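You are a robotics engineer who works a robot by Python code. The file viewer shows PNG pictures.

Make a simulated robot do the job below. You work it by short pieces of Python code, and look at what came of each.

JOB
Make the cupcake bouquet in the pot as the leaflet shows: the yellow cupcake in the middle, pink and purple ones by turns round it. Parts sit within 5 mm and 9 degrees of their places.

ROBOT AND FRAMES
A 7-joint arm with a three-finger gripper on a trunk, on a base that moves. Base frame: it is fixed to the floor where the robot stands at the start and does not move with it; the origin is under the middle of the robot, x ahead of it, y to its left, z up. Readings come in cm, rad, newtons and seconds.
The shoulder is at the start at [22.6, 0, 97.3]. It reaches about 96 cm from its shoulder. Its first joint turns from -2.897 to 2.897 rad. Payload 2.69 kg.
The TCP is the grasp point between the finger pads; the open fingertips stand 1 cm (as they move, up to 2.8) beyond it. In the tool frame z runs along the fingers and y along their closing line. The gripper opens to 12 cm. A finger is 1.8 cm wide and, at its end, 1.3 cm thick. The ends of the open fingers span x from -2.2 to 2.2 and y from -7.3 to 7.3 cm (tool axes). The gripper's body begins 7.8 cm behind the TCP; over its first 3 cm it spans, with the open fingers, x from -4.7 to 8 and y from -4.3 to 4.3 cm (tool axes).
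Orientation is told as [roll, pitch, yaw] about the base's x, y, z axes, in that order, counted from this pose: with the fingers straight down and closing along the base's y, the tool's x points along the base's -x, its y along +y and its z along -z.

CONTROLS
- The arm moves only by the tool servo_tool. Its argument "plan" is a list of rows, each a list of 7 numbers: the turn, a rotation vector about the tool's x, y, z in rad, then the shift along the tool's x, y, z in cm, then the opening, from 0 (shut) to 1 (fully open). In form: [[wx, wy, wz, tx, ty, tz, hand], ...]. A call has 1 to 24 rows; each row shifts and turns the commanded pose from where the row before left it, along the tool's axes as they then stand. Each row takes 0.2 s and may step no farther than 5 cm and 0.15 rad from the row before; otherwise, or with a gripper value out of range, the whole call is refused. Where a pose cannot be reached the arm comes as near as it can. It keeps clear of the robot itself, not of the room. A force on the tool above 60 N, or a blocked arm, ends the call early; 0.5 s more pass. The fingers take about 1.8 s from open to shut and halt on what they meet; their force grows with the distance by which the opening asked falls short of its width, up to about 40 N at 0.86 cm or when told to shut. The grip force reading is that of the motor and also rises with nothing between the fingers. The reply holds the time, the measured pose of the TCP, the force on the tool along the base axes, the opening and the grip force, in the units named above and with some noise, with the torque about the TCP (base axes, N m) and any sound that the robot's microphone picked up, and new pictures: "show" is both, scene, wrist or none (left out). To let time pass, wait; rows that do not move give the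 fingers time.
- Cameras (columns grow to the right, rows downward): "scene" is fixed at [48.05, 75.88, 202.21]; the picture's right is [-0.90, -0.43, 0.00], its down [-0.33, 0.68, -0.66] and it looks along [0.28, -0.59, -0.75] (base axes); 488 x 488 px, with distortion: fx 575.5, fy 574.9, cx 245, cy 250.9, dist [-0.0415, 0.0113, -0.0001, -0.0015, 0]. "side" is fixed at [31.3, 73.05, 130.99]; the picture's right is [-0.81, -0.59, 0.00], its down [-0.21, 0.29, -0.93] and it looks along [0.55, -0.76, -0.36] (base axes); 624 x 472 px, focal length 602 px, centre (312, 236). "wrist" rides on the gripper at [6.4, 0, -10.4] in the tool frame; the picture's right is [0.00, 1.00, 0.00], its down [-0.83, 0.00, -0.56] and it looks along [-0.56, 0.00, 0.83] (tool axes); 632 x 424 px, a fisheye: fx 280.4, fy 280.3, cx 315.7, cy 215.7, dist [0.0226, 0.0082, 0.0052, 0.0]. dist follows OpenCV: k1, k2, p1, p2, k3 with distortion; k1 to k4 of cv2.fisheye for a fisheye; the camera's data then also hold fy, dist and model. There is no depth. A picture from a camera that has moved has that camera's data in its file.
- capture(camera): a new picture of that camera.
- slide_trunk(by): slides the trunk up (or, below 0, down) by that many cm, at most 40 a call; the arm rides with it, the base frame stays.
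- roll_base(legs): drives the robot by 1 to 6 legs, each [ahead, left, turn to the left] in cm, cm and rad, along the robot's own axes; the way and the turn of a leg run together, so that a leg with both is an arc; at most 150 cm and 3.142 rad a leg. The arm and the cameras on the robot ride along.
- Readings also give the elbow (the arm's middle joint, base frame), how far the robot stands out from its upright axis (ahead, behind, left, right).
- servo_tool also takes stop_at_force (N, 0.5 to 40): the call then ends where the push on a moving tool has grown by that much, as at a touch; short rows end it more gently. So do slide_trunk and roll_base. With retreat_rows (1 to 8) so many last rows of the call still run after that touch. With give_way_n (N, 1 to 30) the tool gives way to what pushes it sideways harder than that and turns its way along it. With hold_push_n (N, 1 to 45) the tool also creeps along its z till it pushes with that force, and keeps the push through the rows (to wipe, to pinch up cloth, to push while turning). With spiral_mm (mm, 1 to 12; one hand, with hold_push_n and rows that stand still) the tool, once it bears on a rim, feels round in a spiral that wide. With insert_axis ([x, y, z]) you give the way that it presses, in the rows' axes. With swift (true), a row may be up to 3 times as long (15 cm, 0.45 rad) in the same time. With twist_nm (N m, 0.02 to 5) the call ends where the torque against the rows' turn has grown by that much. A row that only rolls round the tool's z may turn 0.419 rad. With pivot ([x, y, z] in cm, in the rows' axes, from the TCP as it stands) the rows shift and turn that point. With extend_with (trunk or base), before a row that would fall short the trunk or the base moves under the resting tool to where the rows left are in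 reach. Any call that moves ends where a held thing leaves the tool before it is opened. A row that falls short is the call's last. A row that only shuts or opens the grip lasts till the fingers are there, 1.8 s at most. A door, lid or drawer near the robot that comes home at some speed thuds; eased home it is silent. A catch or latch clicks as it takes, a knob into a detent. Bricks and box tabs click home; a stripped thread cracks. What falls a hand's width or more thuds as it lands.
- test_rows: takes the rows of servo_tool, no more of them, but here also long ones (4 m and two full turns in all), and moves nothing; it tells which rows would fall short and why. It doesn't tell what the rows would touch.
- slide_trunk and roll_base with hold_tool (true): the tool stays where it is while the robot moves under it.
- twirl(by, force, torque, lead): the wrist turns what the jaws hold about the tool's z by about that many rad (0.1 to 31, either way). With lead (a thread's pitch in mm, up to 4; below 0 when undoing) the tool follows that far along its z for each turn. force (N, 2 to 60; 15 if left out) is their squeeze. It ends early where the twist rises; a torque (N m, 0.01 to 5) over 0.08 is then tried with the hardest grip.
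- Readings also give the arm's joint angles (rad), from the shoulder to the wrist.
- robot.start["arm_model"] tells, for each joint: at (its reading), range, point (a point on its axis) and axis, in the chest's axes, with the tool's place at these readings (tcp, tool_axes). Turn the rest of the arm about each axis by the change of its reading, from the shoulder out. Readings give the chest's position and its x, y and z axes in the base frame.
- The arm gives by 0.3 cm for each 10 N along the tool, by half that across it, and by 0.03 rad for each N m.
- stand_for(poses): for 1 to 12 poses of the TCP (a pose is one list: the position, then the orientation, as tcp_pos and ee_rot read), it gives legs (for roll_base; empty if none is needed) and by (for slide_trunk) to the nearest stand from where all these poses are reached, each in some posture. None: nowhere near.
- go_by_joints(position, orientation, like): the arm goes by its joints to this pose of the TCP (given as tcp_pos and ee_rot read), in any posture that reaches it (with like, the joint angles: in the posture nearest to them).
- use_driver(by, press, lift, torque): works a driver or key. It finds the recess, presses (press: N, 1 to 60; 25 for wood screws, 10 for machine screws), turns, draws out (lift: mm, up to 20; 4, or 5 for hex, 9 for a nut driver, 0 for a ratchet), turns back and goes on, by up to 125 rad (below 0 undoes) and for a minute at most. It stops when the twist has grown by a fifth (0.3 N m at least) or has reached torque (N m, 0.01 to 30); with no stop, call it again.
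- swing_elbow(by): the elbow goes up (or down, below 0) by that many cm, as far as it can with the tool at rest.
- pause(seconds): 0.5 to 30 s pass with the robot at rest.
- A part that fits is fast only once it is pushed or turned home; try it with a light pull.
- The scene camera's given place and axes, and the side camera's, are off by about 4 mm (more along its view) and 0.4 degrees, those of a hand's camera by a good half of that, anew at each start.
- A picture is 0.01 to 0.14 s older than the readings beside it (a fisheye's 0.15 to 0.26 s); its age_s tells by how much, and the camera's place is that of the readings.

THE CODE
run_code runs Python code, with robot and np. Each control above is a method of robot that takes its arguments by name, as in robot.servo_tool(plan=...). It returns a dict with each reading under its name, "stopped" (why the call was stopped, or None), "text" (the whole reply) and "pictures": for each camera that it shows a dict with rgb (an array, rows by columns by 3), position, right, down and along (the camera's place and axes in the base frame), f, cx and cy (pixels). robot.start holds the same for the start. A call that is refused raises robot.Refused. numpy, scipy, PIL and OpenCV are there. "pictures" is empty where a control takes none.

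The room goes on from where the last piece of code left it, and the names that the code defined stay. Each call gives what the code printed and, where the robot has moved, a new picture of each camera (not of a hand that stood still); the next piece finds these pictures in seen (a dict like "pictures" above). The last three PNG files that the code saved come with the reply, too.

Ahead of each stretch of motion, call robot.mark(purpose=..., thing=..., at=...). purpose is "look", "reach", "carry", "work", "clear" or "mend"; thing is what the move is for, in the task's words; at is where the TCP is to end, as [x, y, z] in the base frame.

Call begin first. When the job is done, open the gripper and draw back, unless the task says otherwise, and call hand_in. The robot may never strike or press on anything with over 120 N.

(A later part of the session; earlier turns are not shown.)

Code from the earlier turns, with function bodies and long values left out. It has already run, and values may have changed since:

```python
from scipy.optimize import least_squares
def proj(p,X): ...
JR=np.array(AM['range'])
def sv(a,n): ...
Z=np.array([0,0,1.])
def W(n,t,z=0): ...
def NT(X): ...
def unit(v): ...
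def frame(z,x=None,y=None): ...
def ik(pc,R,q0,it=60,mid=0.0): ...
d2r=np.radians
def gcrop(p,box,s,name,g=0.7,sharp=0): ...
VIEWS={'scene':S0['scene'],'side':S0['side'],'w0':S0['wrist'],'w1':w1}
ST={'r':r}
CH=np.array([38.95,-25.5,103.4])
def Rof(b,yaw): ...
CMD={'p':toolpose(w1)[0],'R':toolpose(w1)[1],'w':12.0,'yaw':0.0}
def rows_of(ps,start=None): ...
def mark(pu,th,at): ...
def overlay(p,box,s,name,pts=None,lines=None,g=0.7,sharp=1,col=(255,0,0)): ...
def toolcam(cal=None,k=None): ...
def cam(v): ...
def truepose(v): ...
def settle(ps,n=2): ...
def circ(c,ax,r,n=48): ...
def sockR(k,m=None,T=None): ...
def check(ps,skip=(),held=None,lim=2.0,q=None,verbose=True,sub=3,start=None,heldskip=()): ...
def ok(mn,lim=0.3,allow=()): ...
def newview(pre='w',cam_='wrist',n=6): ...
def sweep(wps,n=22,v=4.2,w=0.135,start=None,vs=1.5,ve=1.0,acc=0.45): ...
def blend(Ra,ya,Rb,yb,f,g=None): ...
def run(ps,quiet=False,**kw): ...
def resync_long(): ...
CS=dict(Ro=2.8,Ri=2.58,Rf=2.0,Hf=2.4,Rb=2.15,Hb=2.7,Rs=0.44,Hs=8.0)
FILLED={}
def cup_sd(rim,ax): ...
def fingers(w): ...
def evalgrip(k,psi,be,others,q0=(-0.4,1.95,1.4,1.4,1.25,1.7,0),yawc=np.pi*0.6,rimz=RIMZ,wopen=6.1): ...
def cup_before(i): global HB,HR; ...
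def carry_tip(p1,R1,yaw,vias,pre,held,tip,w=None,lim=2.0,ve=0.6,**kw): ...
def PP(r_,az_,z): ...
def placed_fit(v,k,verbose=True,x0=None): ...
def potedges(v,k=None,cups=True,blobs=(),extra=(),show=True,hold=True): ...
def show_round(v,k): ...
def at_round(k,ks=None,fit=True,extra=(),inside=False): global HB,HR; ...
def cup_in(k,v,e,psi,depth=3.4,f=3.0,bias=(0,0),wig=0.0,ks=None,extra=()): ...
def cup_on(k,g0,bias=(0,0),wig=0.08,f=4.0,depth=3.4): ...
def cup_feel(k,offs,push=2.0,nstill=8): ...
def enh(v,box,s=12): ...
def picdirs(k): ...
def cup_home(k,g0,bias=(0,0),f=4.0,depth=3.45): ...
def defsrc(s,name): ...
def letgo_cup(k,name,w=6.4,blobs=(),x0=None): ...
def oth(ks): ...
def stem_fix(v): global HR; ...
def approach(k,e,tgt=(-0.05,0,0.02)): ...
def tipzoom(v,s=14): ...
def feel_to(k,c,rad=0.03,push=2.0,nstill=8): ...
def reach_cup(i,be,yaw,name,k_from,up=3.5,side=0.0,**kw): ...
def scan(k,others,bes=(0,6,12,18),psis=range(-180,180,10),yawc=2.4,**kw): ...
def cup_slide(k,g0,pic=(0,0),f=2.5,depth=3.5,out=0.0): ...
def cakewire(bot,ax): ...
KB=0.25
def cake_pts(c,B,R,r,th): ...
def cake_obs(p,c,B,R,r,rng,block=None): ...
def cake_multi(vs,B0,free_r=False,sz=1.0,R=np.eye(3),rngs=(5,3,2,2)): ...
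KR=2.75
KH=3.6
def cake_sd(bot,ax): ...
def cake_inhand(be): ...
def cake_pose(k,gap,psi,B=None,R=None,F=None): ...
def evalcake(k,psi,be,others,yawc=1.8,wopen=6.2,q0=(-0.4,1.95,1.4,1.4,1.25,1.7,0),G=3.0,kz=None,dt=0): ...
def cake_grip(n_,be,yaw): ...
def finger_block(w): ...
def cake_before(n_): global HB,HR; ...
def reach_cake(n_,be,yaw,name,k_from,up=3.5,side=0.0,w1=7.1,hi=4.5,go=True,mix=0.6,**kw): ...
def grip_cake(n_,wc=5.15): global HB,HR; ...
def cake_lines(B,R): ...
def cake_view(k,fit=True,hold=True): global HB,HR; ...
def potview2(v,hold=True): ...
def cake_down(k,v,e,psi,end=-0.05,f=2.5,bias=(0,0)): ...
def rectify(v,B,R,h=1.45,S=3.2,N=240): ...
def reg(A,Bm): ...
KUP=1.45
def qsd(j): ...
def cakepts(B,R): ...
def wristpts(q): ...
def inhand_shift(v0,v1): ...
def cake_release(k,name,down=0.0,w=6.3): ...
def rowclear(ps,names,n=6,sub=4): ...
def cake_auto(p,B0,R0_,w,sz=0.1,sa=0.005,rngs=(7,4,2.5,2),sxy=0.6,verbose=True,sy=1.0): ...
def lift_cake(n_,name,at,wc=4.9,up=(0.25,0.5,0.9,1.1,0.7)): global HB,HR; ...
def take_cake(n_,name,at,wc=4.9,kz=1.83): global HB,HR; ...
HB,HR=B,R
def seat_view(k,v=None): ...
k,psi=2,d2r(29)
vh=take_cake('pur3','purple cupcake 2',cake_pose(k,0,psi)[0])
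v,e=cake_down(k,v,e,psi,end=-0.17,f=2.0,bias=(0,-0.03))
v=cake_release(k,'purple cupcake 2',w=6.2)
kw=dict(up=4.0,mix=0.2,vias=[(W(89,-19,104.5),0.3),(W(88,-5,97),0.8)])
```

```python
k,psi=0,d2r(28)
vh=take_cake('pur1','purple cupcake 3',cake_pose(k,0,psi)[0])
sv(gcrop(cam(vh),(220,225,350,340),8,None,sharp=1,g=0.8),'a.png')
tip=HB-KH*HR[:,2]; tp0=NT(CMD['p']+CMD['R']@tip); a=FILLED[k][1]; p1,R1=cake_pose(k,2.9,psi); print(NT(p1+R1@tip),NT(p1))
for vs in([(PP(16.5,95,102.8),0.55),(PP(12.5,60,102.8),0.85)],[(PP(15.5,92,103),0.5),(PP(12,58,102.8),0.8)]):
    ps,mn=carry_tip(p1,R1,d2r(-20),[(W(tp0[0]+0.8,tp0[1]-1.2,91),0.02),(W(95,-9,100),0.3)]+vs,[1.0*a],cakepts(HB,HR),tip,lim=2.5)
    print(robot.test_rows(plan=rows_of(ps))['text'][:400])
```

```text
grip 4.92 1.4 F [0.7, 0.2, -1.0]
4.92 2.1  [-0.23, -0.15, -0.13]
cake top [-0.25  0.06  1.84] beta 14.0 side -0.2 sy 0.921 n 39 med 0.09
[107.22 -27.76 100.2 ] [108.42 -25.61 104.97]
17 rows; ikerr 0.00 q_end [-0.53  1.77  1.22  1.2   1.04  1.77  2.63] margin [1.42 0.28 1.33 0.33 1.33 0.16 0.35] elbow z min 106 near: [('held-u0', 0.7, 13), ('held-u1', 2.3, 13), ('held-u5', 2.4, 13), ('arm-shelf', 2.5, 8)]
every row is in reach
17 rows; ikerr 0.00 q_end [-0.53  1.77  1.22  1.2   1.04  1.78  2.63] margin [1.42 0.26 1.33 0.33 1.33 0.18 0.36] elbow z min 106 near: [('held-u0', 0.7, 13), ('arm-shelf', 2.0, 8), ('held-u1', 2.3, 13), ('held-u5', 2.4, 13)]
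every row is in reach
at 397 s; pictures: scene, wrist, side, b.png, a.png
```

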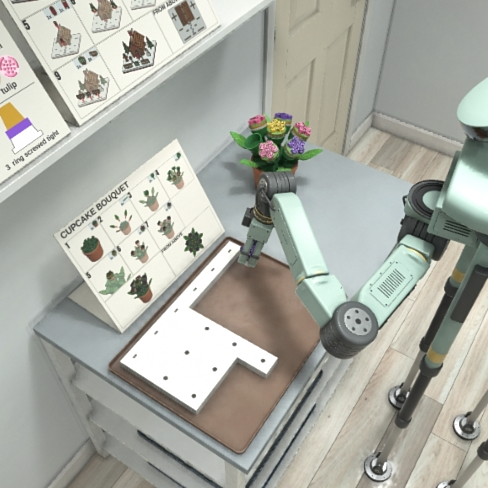

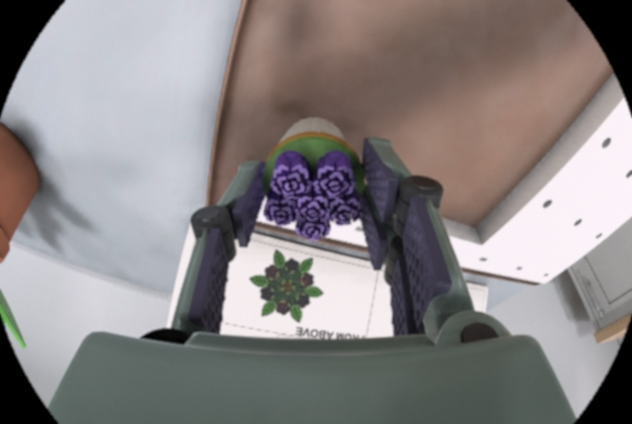

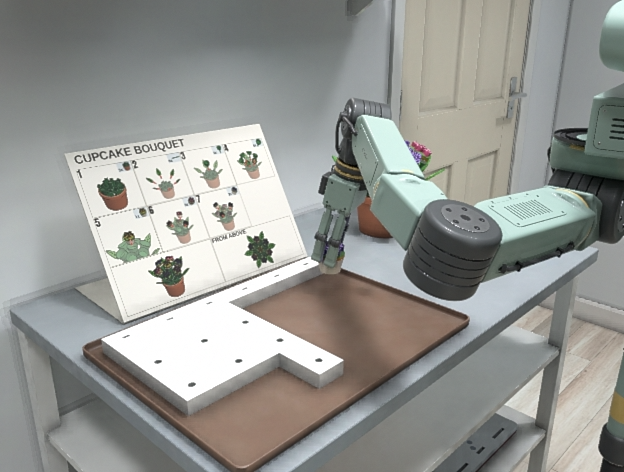

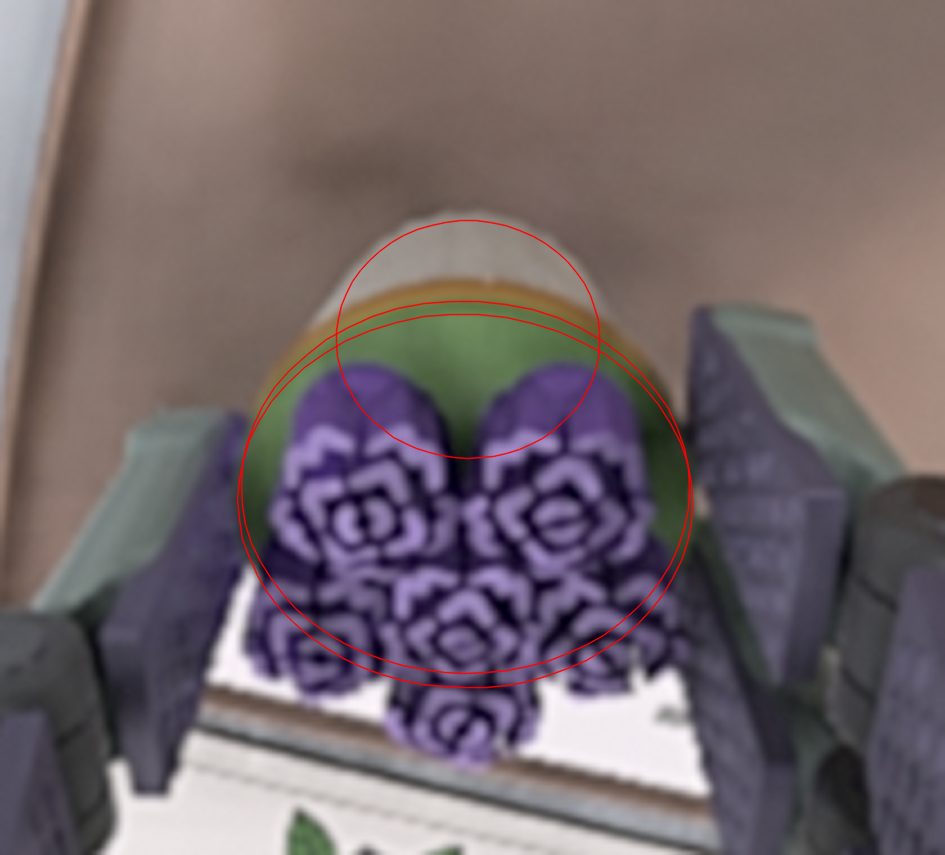

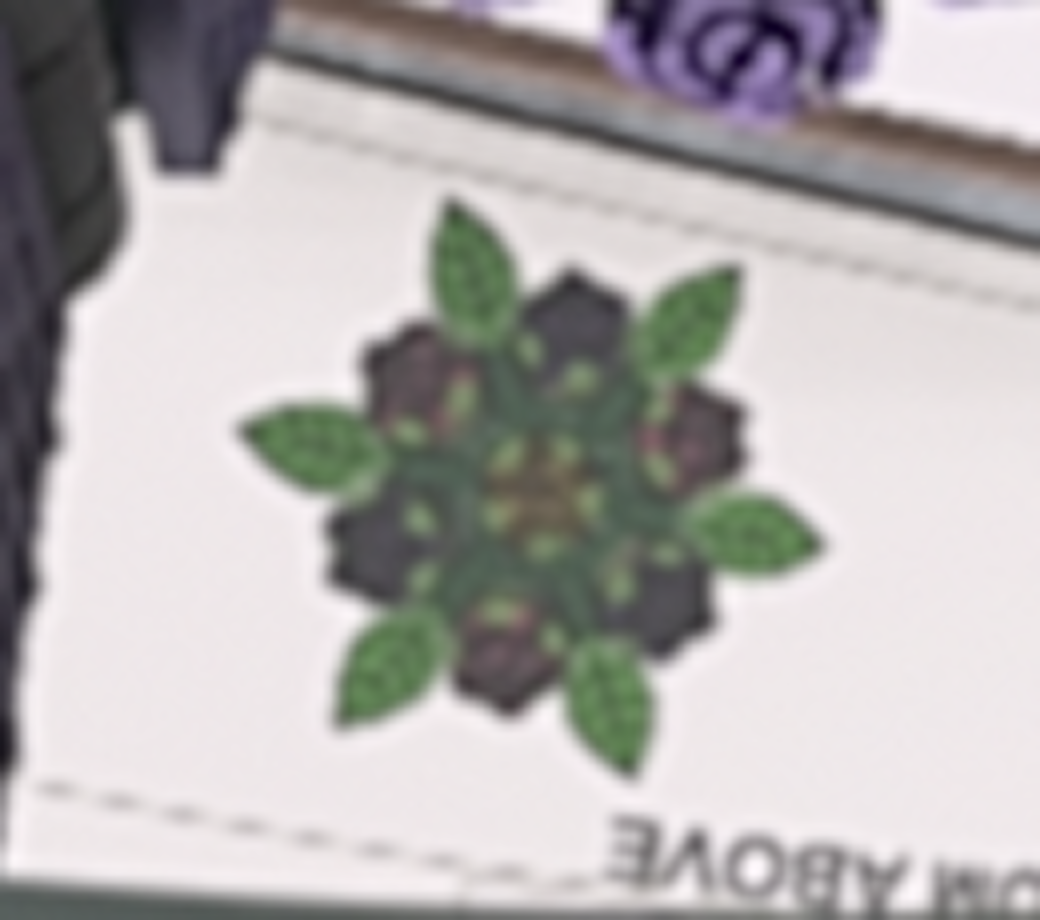

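```python
vs=[(PP(16.5,95,102.8),0.55),(PP(12.5,60,102.8),0.85)]
ps,mn=carry_tip(p1,R1,d2r(-20),[(W(tp0[0]+0.8,tp0[1]-1.2,91),0.02),(W(95,-9,100),0.3)]+vs,[1.0*a],cakepts(HB,HR),tip,lim=3.5)
if ok(mn,lim=0.55):
    r=run(ps); v,e=cake_view(k); inhand_shift(vh,v)
```

```text
17 rows; ikerr 0.00 q_end [-0.53  1.77  1.22  1.2   1.04  1.77  2.63] margin [1.42 0.28 1.33 0.33 1.33 0.16 0.35] elbow z min 106 near: [('held-u0', 0.7, 13), ('held-u1', 2.3, 13), ('held-u5', 2.4, 13), ('arm-shelf', 2.5, 8), ('held-q1', 2.6, 13), ('held-q5', 2.7, 13), ('held-uNone', 2.7, 13), ('fing-q5', 2.8, 13), ('fing-qNone', 2.9, 13), ('fing-u0', 2.9, 13), ('held-foam', 2.9, 0), ('held-qNone', 3.0, 13), ('held-f1', 3.1, 10), ('fing-f1', 3.2, 13)]
t 400.8 stop:  | tcp [108.34 -25.76 105.07] F [0.6, -0.1, -0.9] w 4.92 gf 0.8 q [-0.52  1.75  1.19  1.21  1.07  1.79  2.62] el [ 81.83   0.17 111.02] trunk 0.3
    ['mean force: [-0.35, 0.13, -0.74]']
    off cmd (n,t,z) [-0.03 -0.17 -0.05] deg [-0.15 -0.21 -0.16]
    servo err [-0.03 -0.17 -0.05] [-0.15 -0.21 -0.16]
w110 ex [ 0.23 -0.05 -0.03  0.01  0.01 -0.  ] n 44 med 0.22
base: gap 2.83, side 0.06, normal 0.25; tilt side 0.1 normal 0.0
in hand: cc 0.90 shift y -0.00 x -0.00, scale 1.002 1.005
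at 401 s; pictures: scene, wrist, side, a.png
```

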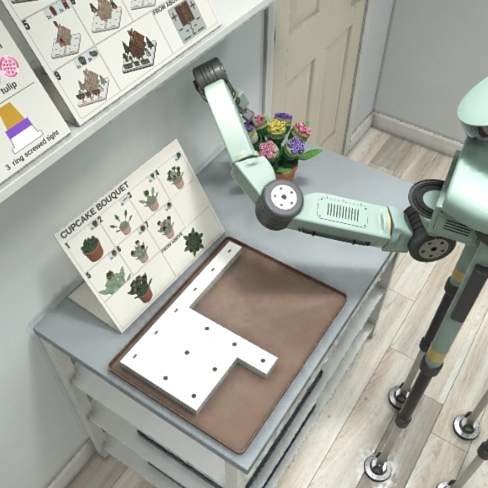

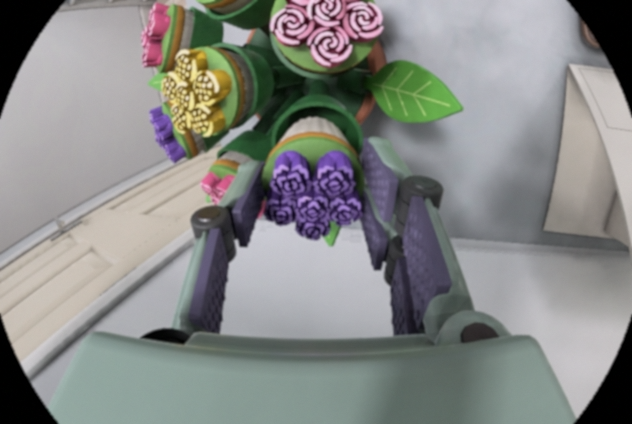

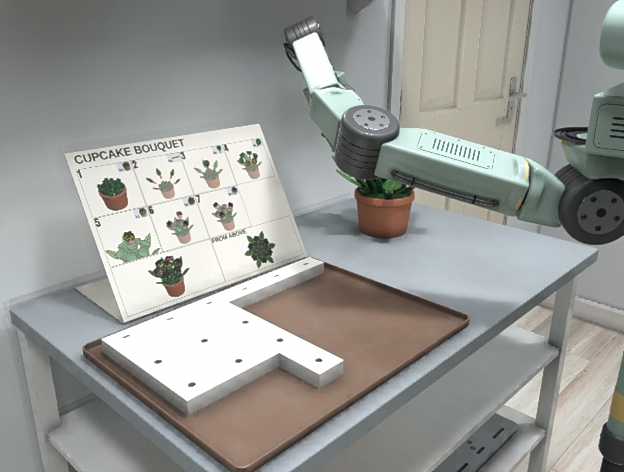

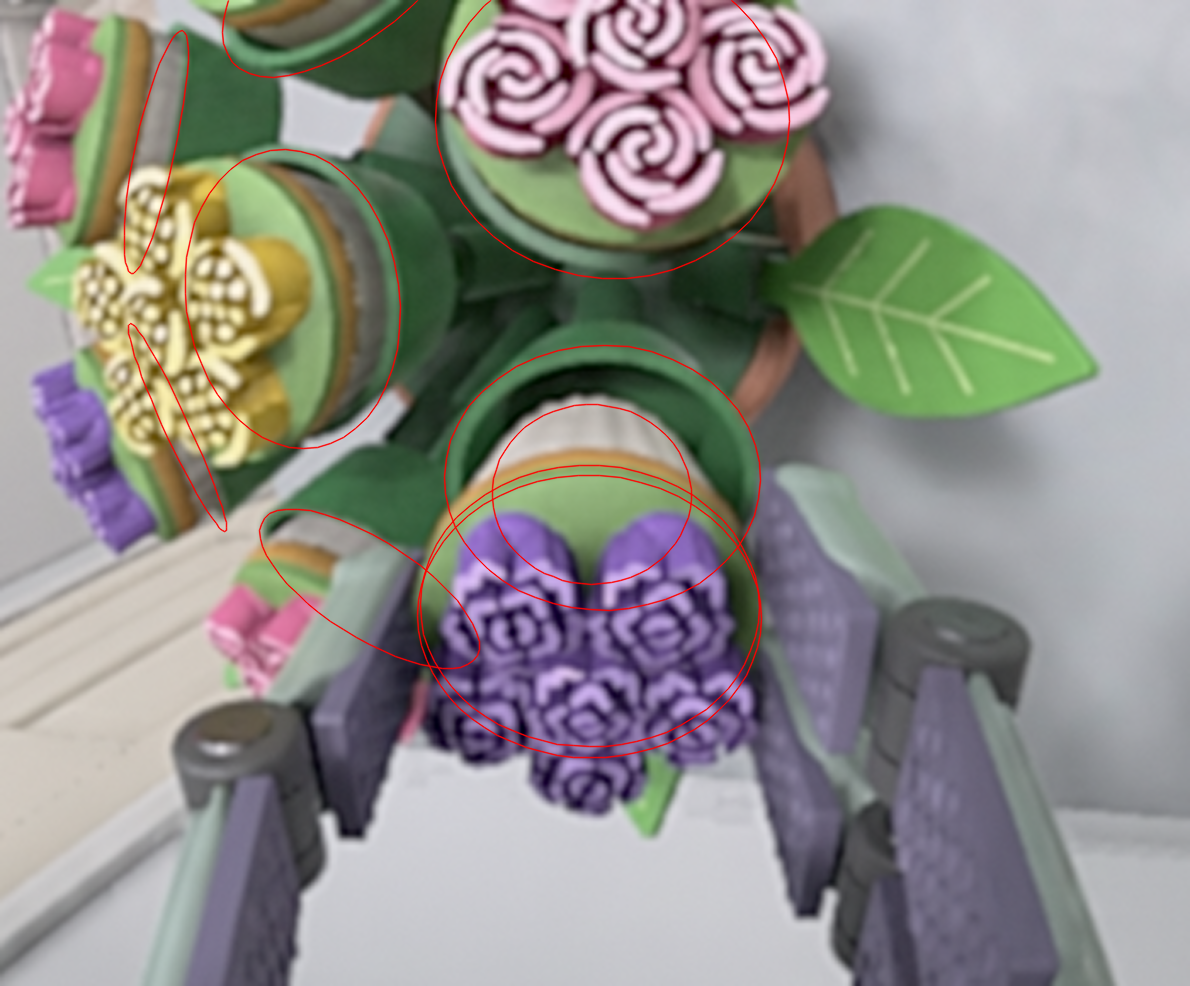

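```python
v,e=cake_down(k,v,e,psi,end=-0.12,f=2.0,bias=(0,-0.03)); inhand_shift(vh,v)
```

```text
4.92 1.6  [-0.12, 0.11, -0.59]

w111 ex [ 0.41 -0.12 -0.06  0.01  0.01 -0.  ] n 33 med 0.36
base: gap 0.14, side 0.12, normal -0.03; tilt side -0.1 normal 0.2
in hand: cc 0.89 shift y -0.00 x -0.00, scale 1.002 1.004
at 403 s; pictures: scene, wrist, side, a.png
```

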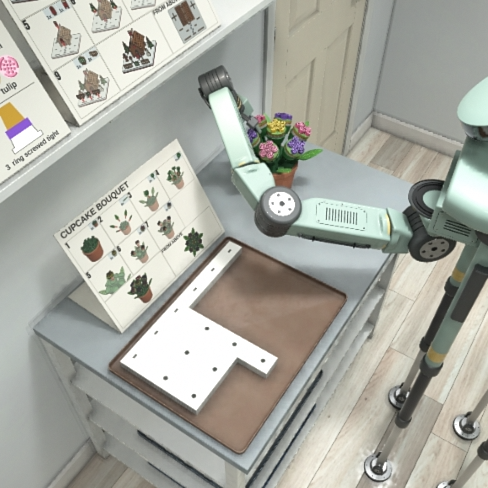

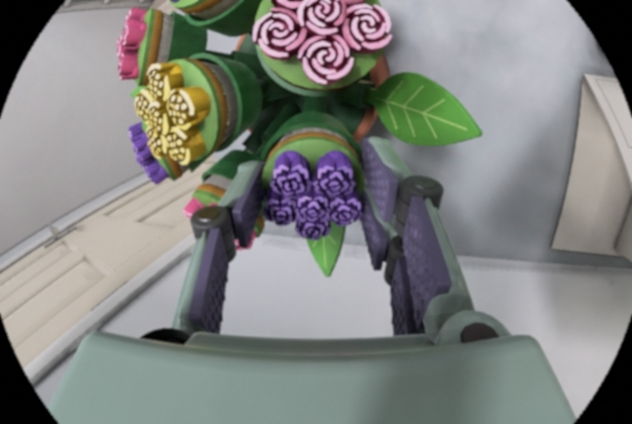

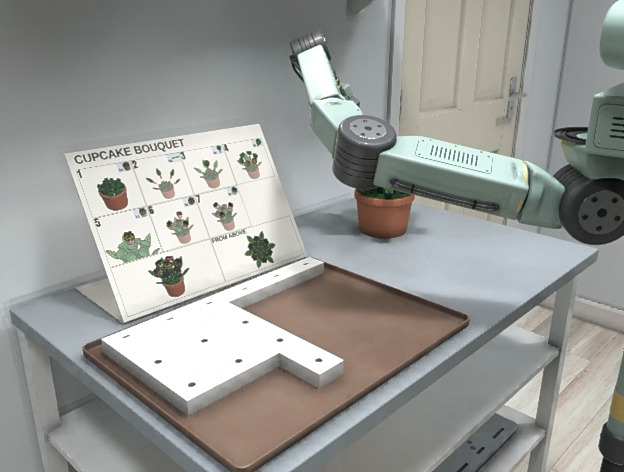

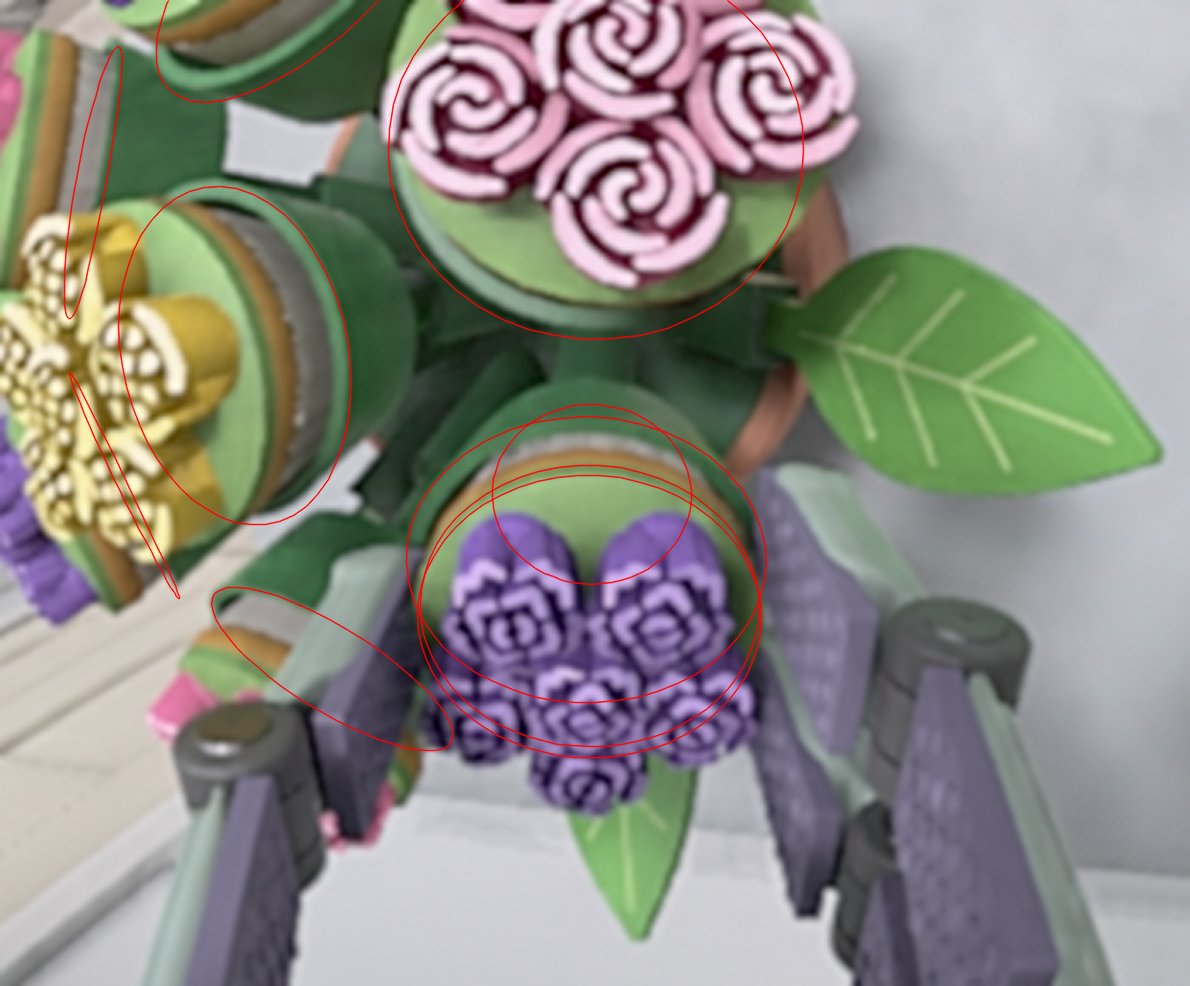

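```python
v=cake_release(k,'purple cupcake 3',down=0.22,w=6.2)
```

```text
t 404.7 stop: stopped in row 4: the force on the tool changed by as much a | tcp [107.54 -26.79 102.41] F [0.2, 0.7, 0.8] w 4.92 gf 0.7 q [-0.54  1.71  1.2   1.29  1.09  1.75  2.58] el [ 81.59   0.8  109.61] trunk 0.4
    ['mean force: [0.57, 0.89, 1.48]']
    off cmd (n,t,z) [-0.11 -0.04  0.1 ] deg [ 0.1   0.1  -0.08]
6.23 0.1 [-0.5, -0.2, 0.9]
Traceback (most recent call last):
  File "code169", line 1, in <module>
    v=cake_release(k,'purple cupcake 3',down=0.22,w=6.2)
  File "code141", line 5, in cake_release
    OBJ[f'q{k}']=qsd(k); v=newview(); potview2(v,False); pt,Rt=truepose(v); rim,a=FILLED[k]; inhand_shift(vh,v)
                                      ~~~~~~~~^^^^^^^^^
  File "code130", line 13, in potview2
    try: potedges(v,'no',hold=False)
         ~~~~~~~~^^^^^^^^^^^^^^^^^^^
IndexError: too many indices for array: array is 1-dimensional, but 2 were indexed
at 406 s; pictures: scene, wrist, side
```

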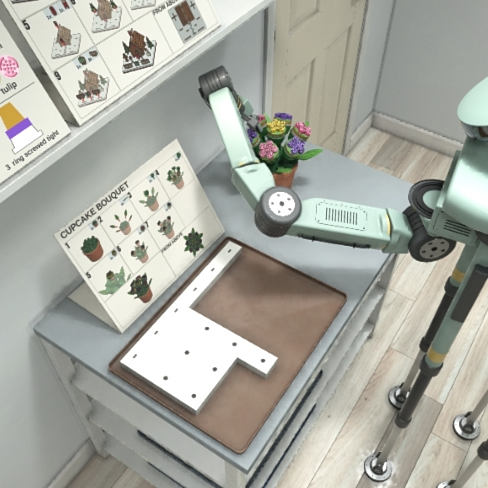

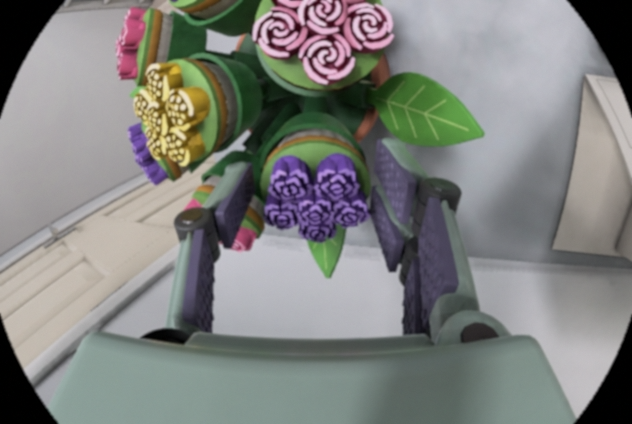

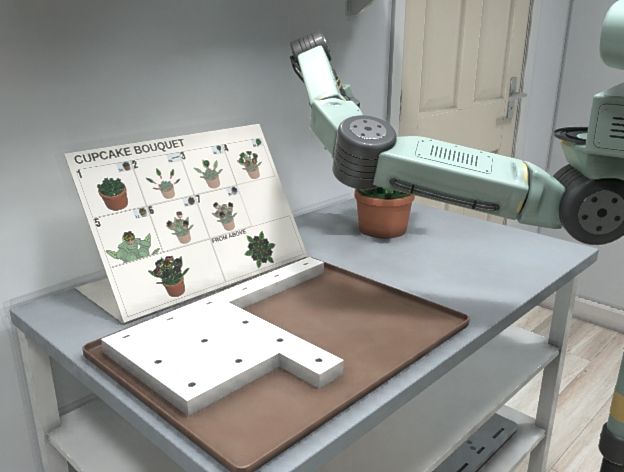

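```python
inhand_shift(vh,newview())
ctr=FILLED[None][0]-1.0*Z; q0=np.array(ST['r']['joint angles']); out=[]
def losclear(cp,pts):
    A=np.vstack([np.linspace(pts[1],pts[3],8),np.linspace(pts[3],pts[5],10),np.linspace(pts[5],pts[7],6)]); d=unit(ctr-cp); s=(A-cp)@d; L=np.linalg.norm(ctr-cp)
    return (np.linalg.norm(A-cp-s[:,None]*d,axis=1)*L/s).min()
for n_ in(80,84,88):
  for t_ in(-34,-26,-18,-10):
    for z_ in(106,109):
      for yaw_ in(-20,10,40,70):
        p=W(n_,t_,z_); R=Rof(Z,d2r(yaw_)); q=q0.copy()
        for s in(.33,.66,1): Rm,_=blend(CMD['R'],CMD['yaw'],R,d2r(yaw_),s); q,e_,pts=ik(CMD['p']*(1-s)+p*s-CH,Rm,q,mid=0.01,it=30)
        pts=np.vstack([pts+CH,p]); uv=proj(toolcam(),(np.array([FILLED[j][0] for j in FILLED])-p)@R)
        marg=np.minimum(q-JR[:,0],JR[:,1]-q).min()
        if e_<0.05 and marg>0.08: out.append((n_,t_,z_,yaw_,round(losclear(cam('d9')['position'],pts),1),round(losclear(cam('c9')['position'],pts),1),uv.min(0).round().tolist(),uv.max(0).round().tolist(),round(marg,2)))
out.sort(key=lambda o:-min(o[4],o[5]))
for o in out[:25]: print(o)
```

```text
in hand: cc 0.90 shift y 0.12 x -0.23, scale 1.085 1.007
(80, -26, 109, 10, np.float64(16.8), np.float64(17.0), [151.0, 262.0], [255.0, 330.0], np.float64(0.09))
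(80, -26, 106, 10, np.float64(15.9), np.float64(16.7), [142.0, 281.0], [251.0, 349.0], np.float64(0.12))
(80, -26, 109, -20, np.float64(14.3), np.float64(15.6), [246.0, 289.0], [346.0, 351.0], np.float64(0.15))
(84, -26, 109, 10, np.float64(13.3), np.float64(13.9), [149.0, 234.0], [261.0, 313.0], np.float64(0.09))
(84, -26, 109, 40, np.float64(13.3), np.float64(14.1), [78.0, 152.0], [188.0, 266.0], np.float64(0.08))
(80, -34, 109, -20, np.float64(16.7), np.float64(12.9), [311.0, 278.0], [414.0, 345.0], np.float64(0.09))
(80, -34, 106, -20, np.float64(14.9), np.float64(12.7), [311.0, 300.0], [420.0, 364.0], np.float64(0.12))
(84, -26, 109, -20, np.float64(13.3), np.float64(12.6), [233.0, 263.0], [341.0, 337.0], np.float64(0.15))
(80, -26, 106, -20, np.float64(12.4), np.float64(15.5), [241.0, 312.0], [348.0, 370.0], np.float64(0.19))
(84, -26, 106, 10, np.float64(12.2), np.float64(13.5), [138.0, 254.0], [257.0, 334.0], np.float64(0.13))
(84, -34, 106, 40, np.float64(16.2), np.float64(11.7), [120.0, 228.0], [242.0, 324.0], np.float64(0.09))
(84, -26, 106, -20, np.float64(11.7), np.float64(12.5), [226.0, 285.0], [343.0, 357.0], np.float64(0.19))
(80, -18, 109, 10, np.float64(11.6), np.float64(14.6), [99.0, 242.0], [188.0, 314.0], np.float64(0.16))
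(80, -18, 109, 40, np.float64(11.6), np.float64(14.6), [22.0, 130.0], [112.0, 240.0], np.float64(0.09))
(84, -34, 109, -20, np.float64(15.9), np.float64(11.2), [303.0, 250.0], [415.0, 330.0], np.float64(0.1))
(80, -18, 109, -20, np.float64(11.1), np.float64(14.6), [189.0, 297.0], [283.0, 354.0], np.float64(0.11))
(80, -18, 106, 10, np.float64(11.0), np.float64(14.8), [87.0, 259.0], [180.0, 332.0], np.float64(0.19))
(80, -18, 106, 40, np.float64(11.0), np.float64(14.8), [3.0, 141.0], [96.0, 257.0], np.float64(0.13))
(84, -34, 106, -20, np.float64(14.1), np.float64(10.9), [303.0, 272.0], [422.0, 350.0], np.float64(0.14))
(88, -34, 106, 10, np.float64(13.5), np.float64(10.1), [207.0, 245.0], [348.0, 330.0], np.float64(0.09))
(88, -26, 109, 10, np.float64(10.2), np.float64(10.0), [146.0, 201.0], [269.0, 293.0], np.float64(0.09))
(88, -34, 106, 40, np.float64(13.5), np.float64(9.9), [134.0, 199.0], [268.0, 312.0], np.float64(0.1))
(88, -26, 109, -20, np.float64(10.2), np.float64(9.9), [218.0, 231.0], [335.0, 320.0], np.float64(0.15))
(88, -34, 109, -20, np.float64(14.8), np.float64(9.4), [295.0, 215.0], [416.0, 312.0], np.float64(0.11))
(88, -34, 106, -20, np.float64(13.4), np.float64(9.2), [293.0, 237.0], [425.0, 333.0], np.float64(0.15))
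at 406 s; pictures: none, as the robot has not moved
```

```python
resync_long(); p0=CMD['p'].copy(); Rc=CMD['R'].copy(); u=unit(FILLED[0][1]+0.3*-Rc[:,2]+0.03*Rc[:,1]); pe=W(86,-29,109.2); Re=Rof(Z,d2r(-20)); ye=d2r(-20)
wps=[(p0+2.1*u,Rc,6.2),(p0+4.3*u,Rc,6.2)]
for P,f_,w_ in((W(101.5,-22.5,107.6),0.25,7.5),(W(93,-25,108.8),0.7,9.5)):
    Rm,ym=blend(Rc,CMD['yaw'],Re,ye,f_); wps.append((P,Rm,w_,ym))
ps=settle(sweep(wps+[(pe,Re,10.5,ye)],n=21),3); q,mn=check(ps,lim=3); rc=rowclear(ps,['q0'],8),rowclear(ps,['q1','q2','qNone','q5'],12); print(rc)
tr=robot.test_rows(plan=rows_of(ps))['text']; print(tr[:100])
if ok(mn,lim=0.25,allow=(('fing','q0'),)) and min(rc[0][2:])>0.9 and min(rc[1][1:])>1.2 and 'every row' in tr:
    mark('clear','cupcake bouquet',pe); r=run(ps)
    vf=newview(n=10); vd=newview('d','side',12); vc=newview('c','scene',12)
    sv(gcrop(cam(vf),(190,190,460,345),4.5,None,sharp=1,g=0.8),'a.png')
    sv(np.hstack([gcrop(cam(vd),(325,120,455,245),6,None,sharp=1,g=0.75),gcrop(cam(vc),(224,103,328,203),7.5,None,sharp=1,g=0.75)]),'b.png')
```

```text
13 rows; ikerr 0.00 q_end [-0.72  2.03  1.02  1.95  0.92  1.84  2.04] margin [2.08 0.12 1.37 0.61 1.78 0.16 0.36] elbow z min 110 near: [('fing-q0', 0.3, 0), ('fing-u0', 0.9, 0), ('fing-q5', 1.1, 0), ('fing-f1', 1.3, 0), ('fing-qNone', 1.3, 0), ('fing-uNone', 1.6, 0), ('fing-u5', 1.8, 0), ('arm-shelf', 2.8, 4), ('fing-q1', 3.0, 3)]
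([0.31, 0.43, 1.74, 2.92, 5.54, 7.88, 9.0, 9.0], [1.09, 2.13, 3.1, 2.99, 3.17, 4.18, 5.02, 6.59, 7.71, 8.34, 8.5, 8.5])
every row is in reach
t 408.8 stop:  | tcp [ 85.95 -28.98 109.26] F [0.2, 0.4, -1.3] w 10.46 gf 0.1 q [-0.74  2.04  1.02  1.95  0.91  1.83  2.05] el [ 74.19   3.15 121.26] trunk 0.4
    ['mean force: [-0.25, 0.21, 0.01]']
    off cmd (n,t,z) [0.03 0.06 0.15] deg [ 0.09  0.03 -0.14]
    servo err [0.03 0.06 0.15] [ 0.09  0.03 -0.14]
at 409 s; pictures: scene, wrist, side, a.png, b.png
```

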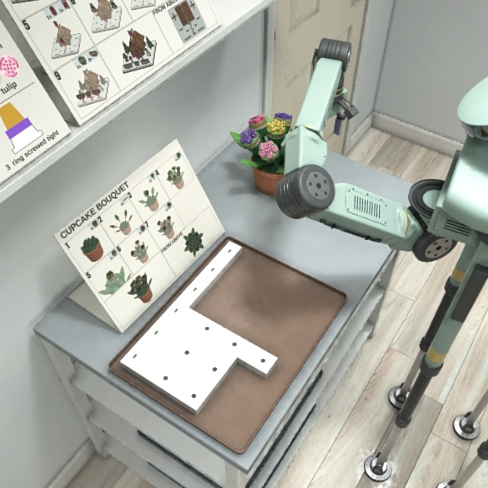

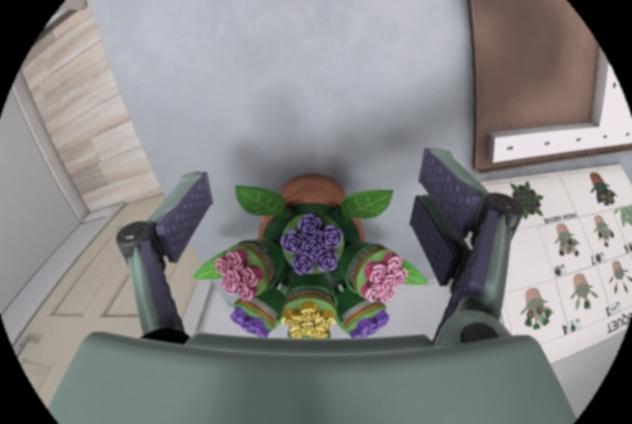

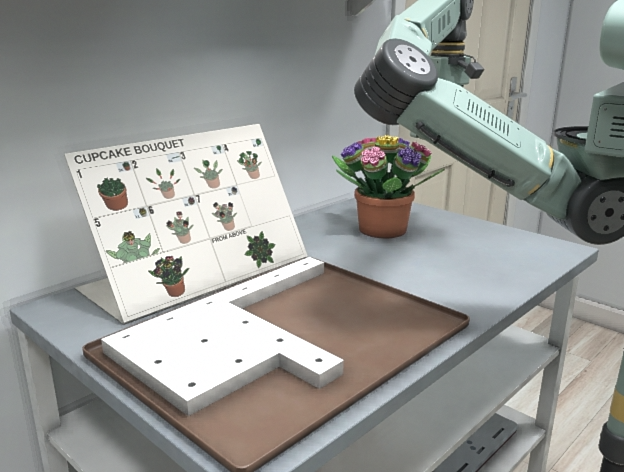

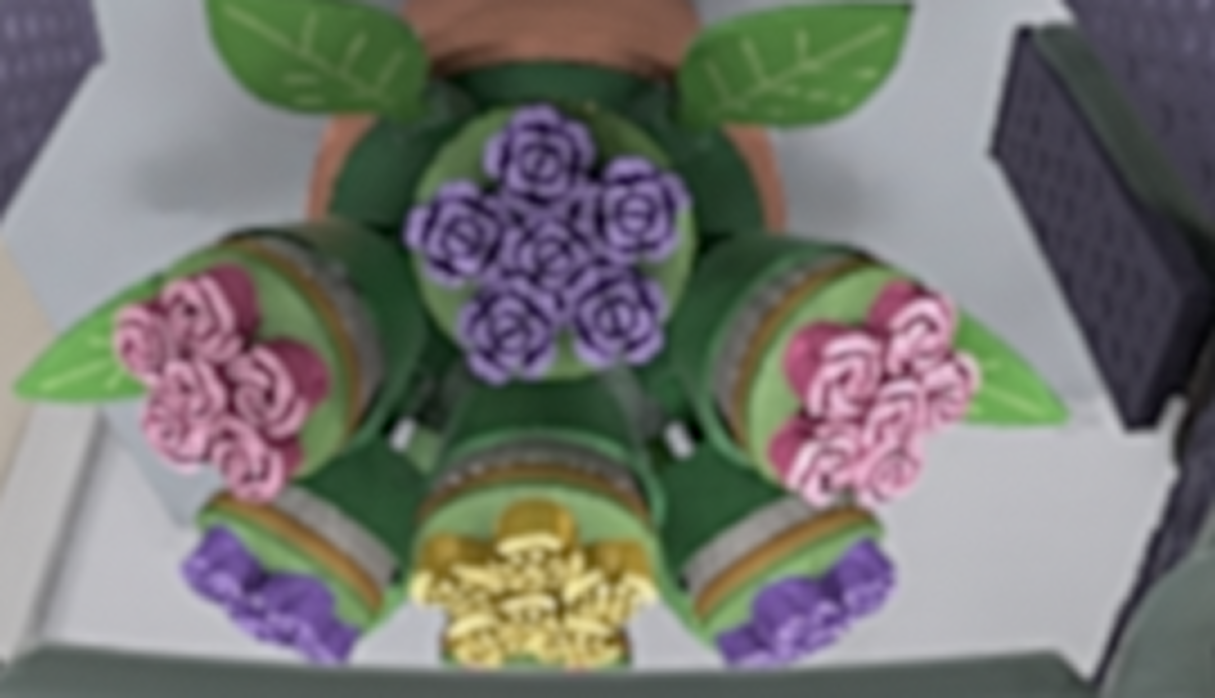

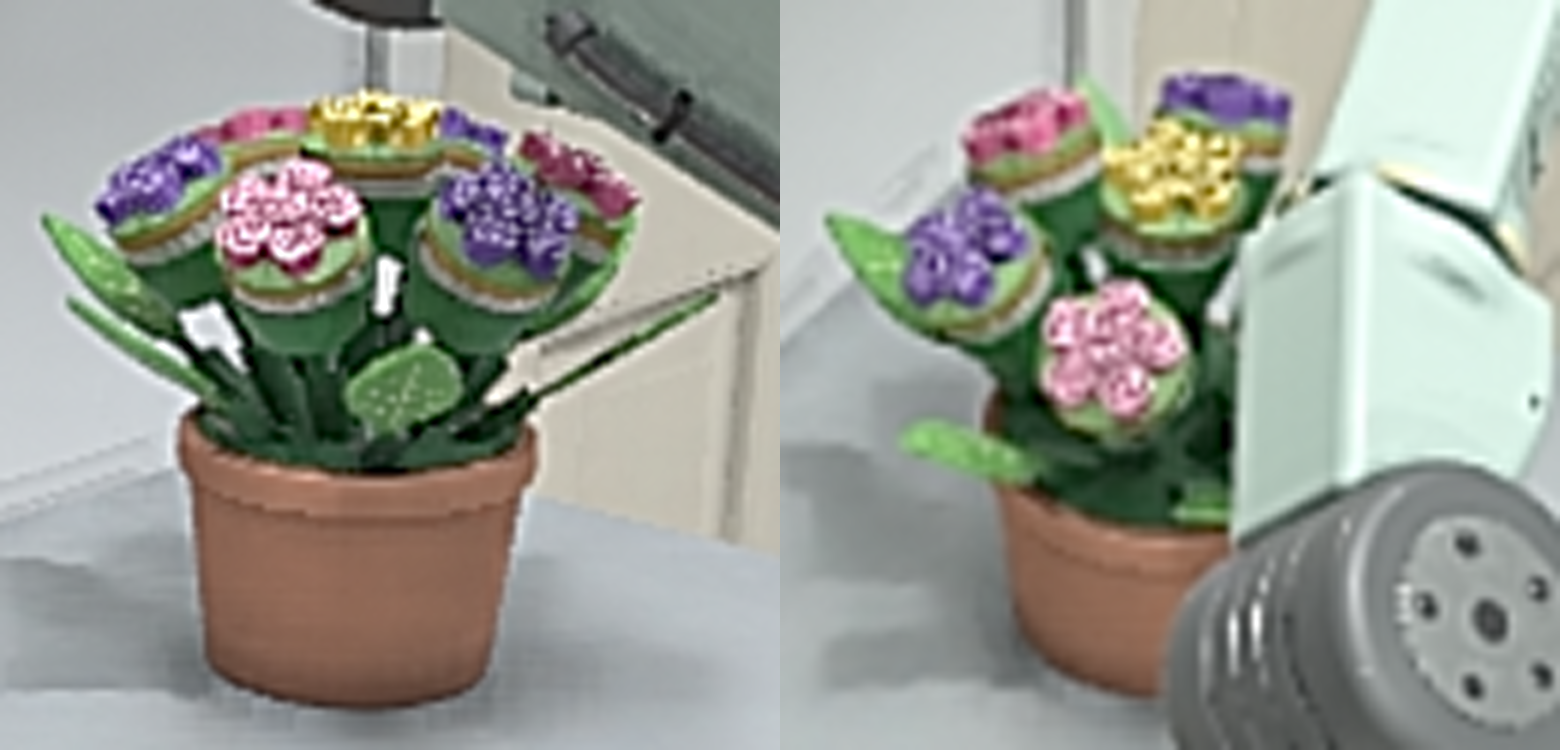

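```python
from scipy.spatial import cKDTree
first={None:75,5:82,1:90,3:96,4:102,2:107,0:int(vf[1:])-1}
held_in={'w80','w81','w87','w88','w93','w94','w100','w101','w105','w106','w110','w111'}
cand=['w77','w80','w81','w82','w87','w88','w90','w93','w94','w96','w100','w101','w102','w105','w106','w107','w110','w111',vf]
def seat_fit(k):
    rim,a=FILLED[k]; t=sockR(k)[2]; t=unit(t-(t@a)*a); n=np.cross(a,t)
    def mk(x): b=unit(a+x[3]*t+x[4]*n); return rim+(KUP+x[2])*a+x[0]*t+x[1]*n,frame(b,y=t)
    vs=[v for v in cand if int(v[1:])>=first[k]]; x=np.zeros(5); blk={}
    for v in vs:
        pt,Rt=truepose(v); T=cKDTree(np.vstack([fingers(10.5 if v==vf else (4.9 if v in held_in else 6.2))])@Rt.T+pt); oc=[qsd(j) for j in FILLED if j!=k and int(v[1:])>=first[j]-2]+[cup_sd(*FILLED[j]) for j in FILLED if j!=k]
        if v in held_in: oc.append(cake_sd(pt+Rt@[0.5,0,5.4],-Rt[:,2]))
        cp=cam(v)['position']
        def b_(S,T=T,oc=oc,cp=cp):
            L=np.linspace(S[0],cp,40); return T.query(L)[0].min()>0.6 and min(f(L).min() for f in oc)>0.25
        blk[v]=b_
    for rng in(4,3,2):
        O=[]
        for v in vs:
            c=cam(v); B,R=mk(x)
            try: th,E,nr,w=cake_obs(VIEWS[v],c,B,R,KR,rng,blk[v])
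            except Exception: continue
            P,o=cake_pts(c,B,R,KR,th); d=c['position']-P; near=(d*o).sum(1)/np.linalg.norm(d,axis=1)>0.2; w=w*near*(E[:,1]<325)
            if (w>.3).sum()>4: O.append((c,th,E,nr,w))
        def f(x):
            B,R=mk(x); d=np.concatenate([((proj(c,cake_pts(c,B,R,KR,th)[0])-E)*nr).sum(1)*w for c,th,E,nr,w in O])
            return np.r_[np.sign(d)*1.5*np.sqrt(np.log1p((d/1.5)**2))/2,x[:3]/0.4,x[3:]/0.1]
        s=least_squares(f,x,x_scale=[.1,.1,.1,.02,.02]); x=s.x
    print('cupcake in',k,'views',len(O),'icing: side %.2f inward %.2f up %.2f; tilt side %.1f inward %.1f'%(x[0],x[1],x[2],57.3*x[3],57.3*x[4])); return mk(x)
RES={k_:seat_fit(k_) for k_ in FILLED}
ls=[circ(FILLED[j][0],FILLED[j][1],CS['Ro']) for j in FILLED]+[circ(FILLED[j][0]+(KUP-KB)*FILLED[j][1],FILLED[j][1],KR) for j in FILLED]
sv(overlay(cam(vf),(190,170,460,345),4.5,None,lines=ls,g=0.8),'a.png')
old=[v for v in VIEWS if v[0]=='d']; print(old)
sv(np.hstack([gcrop(cam(x),(325,120,455,245),6,None,sharp=1,g=0.75) for x in('d30',vd)]),'b.png')
```

```text
cupcake in None views 14 icing: side -0.10 inward -0.10 up 0.22; tilt side 2.6 inward 1.8
cupcake in 4 views 6 icing: side -0.12 inward -0.11 up 0.08; tilt side 1.1 inward 3.7
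cupcake in 5 views 13 icing: side -0.07 inward -0.12 up 0.09; tilt side 1.2 inward 1.3
cupcake in 0 views 1 icing: side -0.03 inward -0.06 up 0.26; tilt side -0.4 inward -0.8
cupcake in 1 views 6 icing: side -0.34 inward -0.24 up 0.08; tilt side -0.8 inward 0.1
cupcake in 3 views 9 icing: side -0.12 inward -0.13 up 0.19; tilt side -0.3 inward 0.8
cupcake in 2 views 3 icing: side -0.12 inward -0.24 up 0.24; tilt side 0.5 inward -1.6
['d6', 'd7', 'd30', 'd9', 'd68', 'd70', 'd74', 'd76', 'd95', 'd97', 'd115']
at 409 s; pictures: a.png, b.png
```

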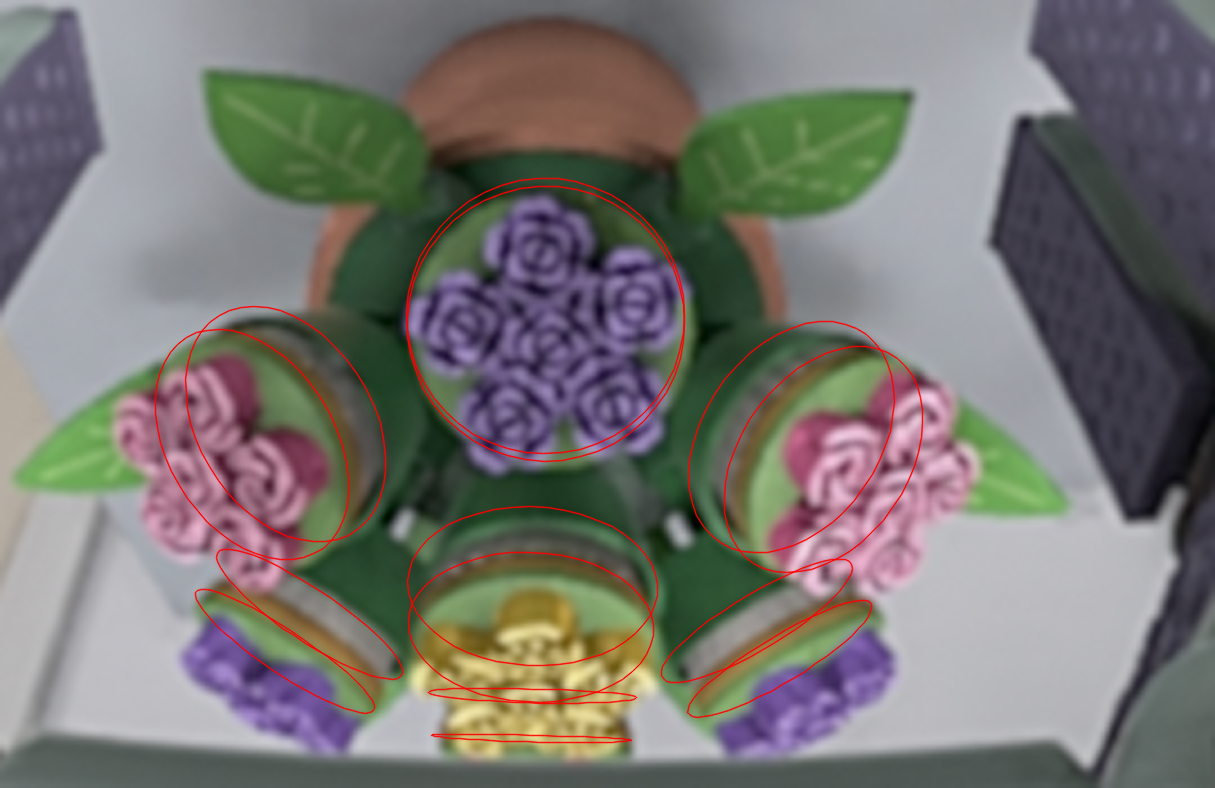

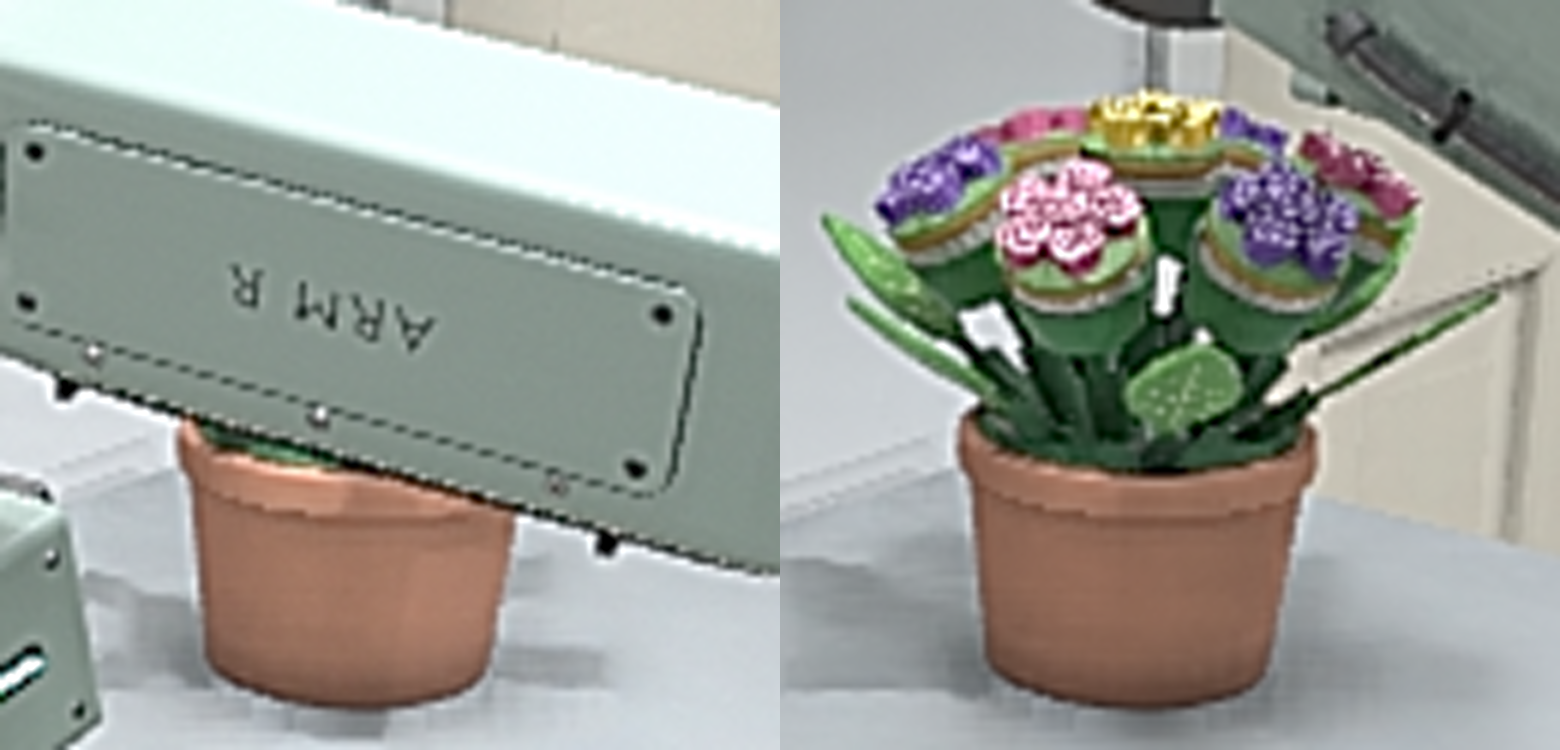

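Request:
hand_in()

```text
Handed in.
```

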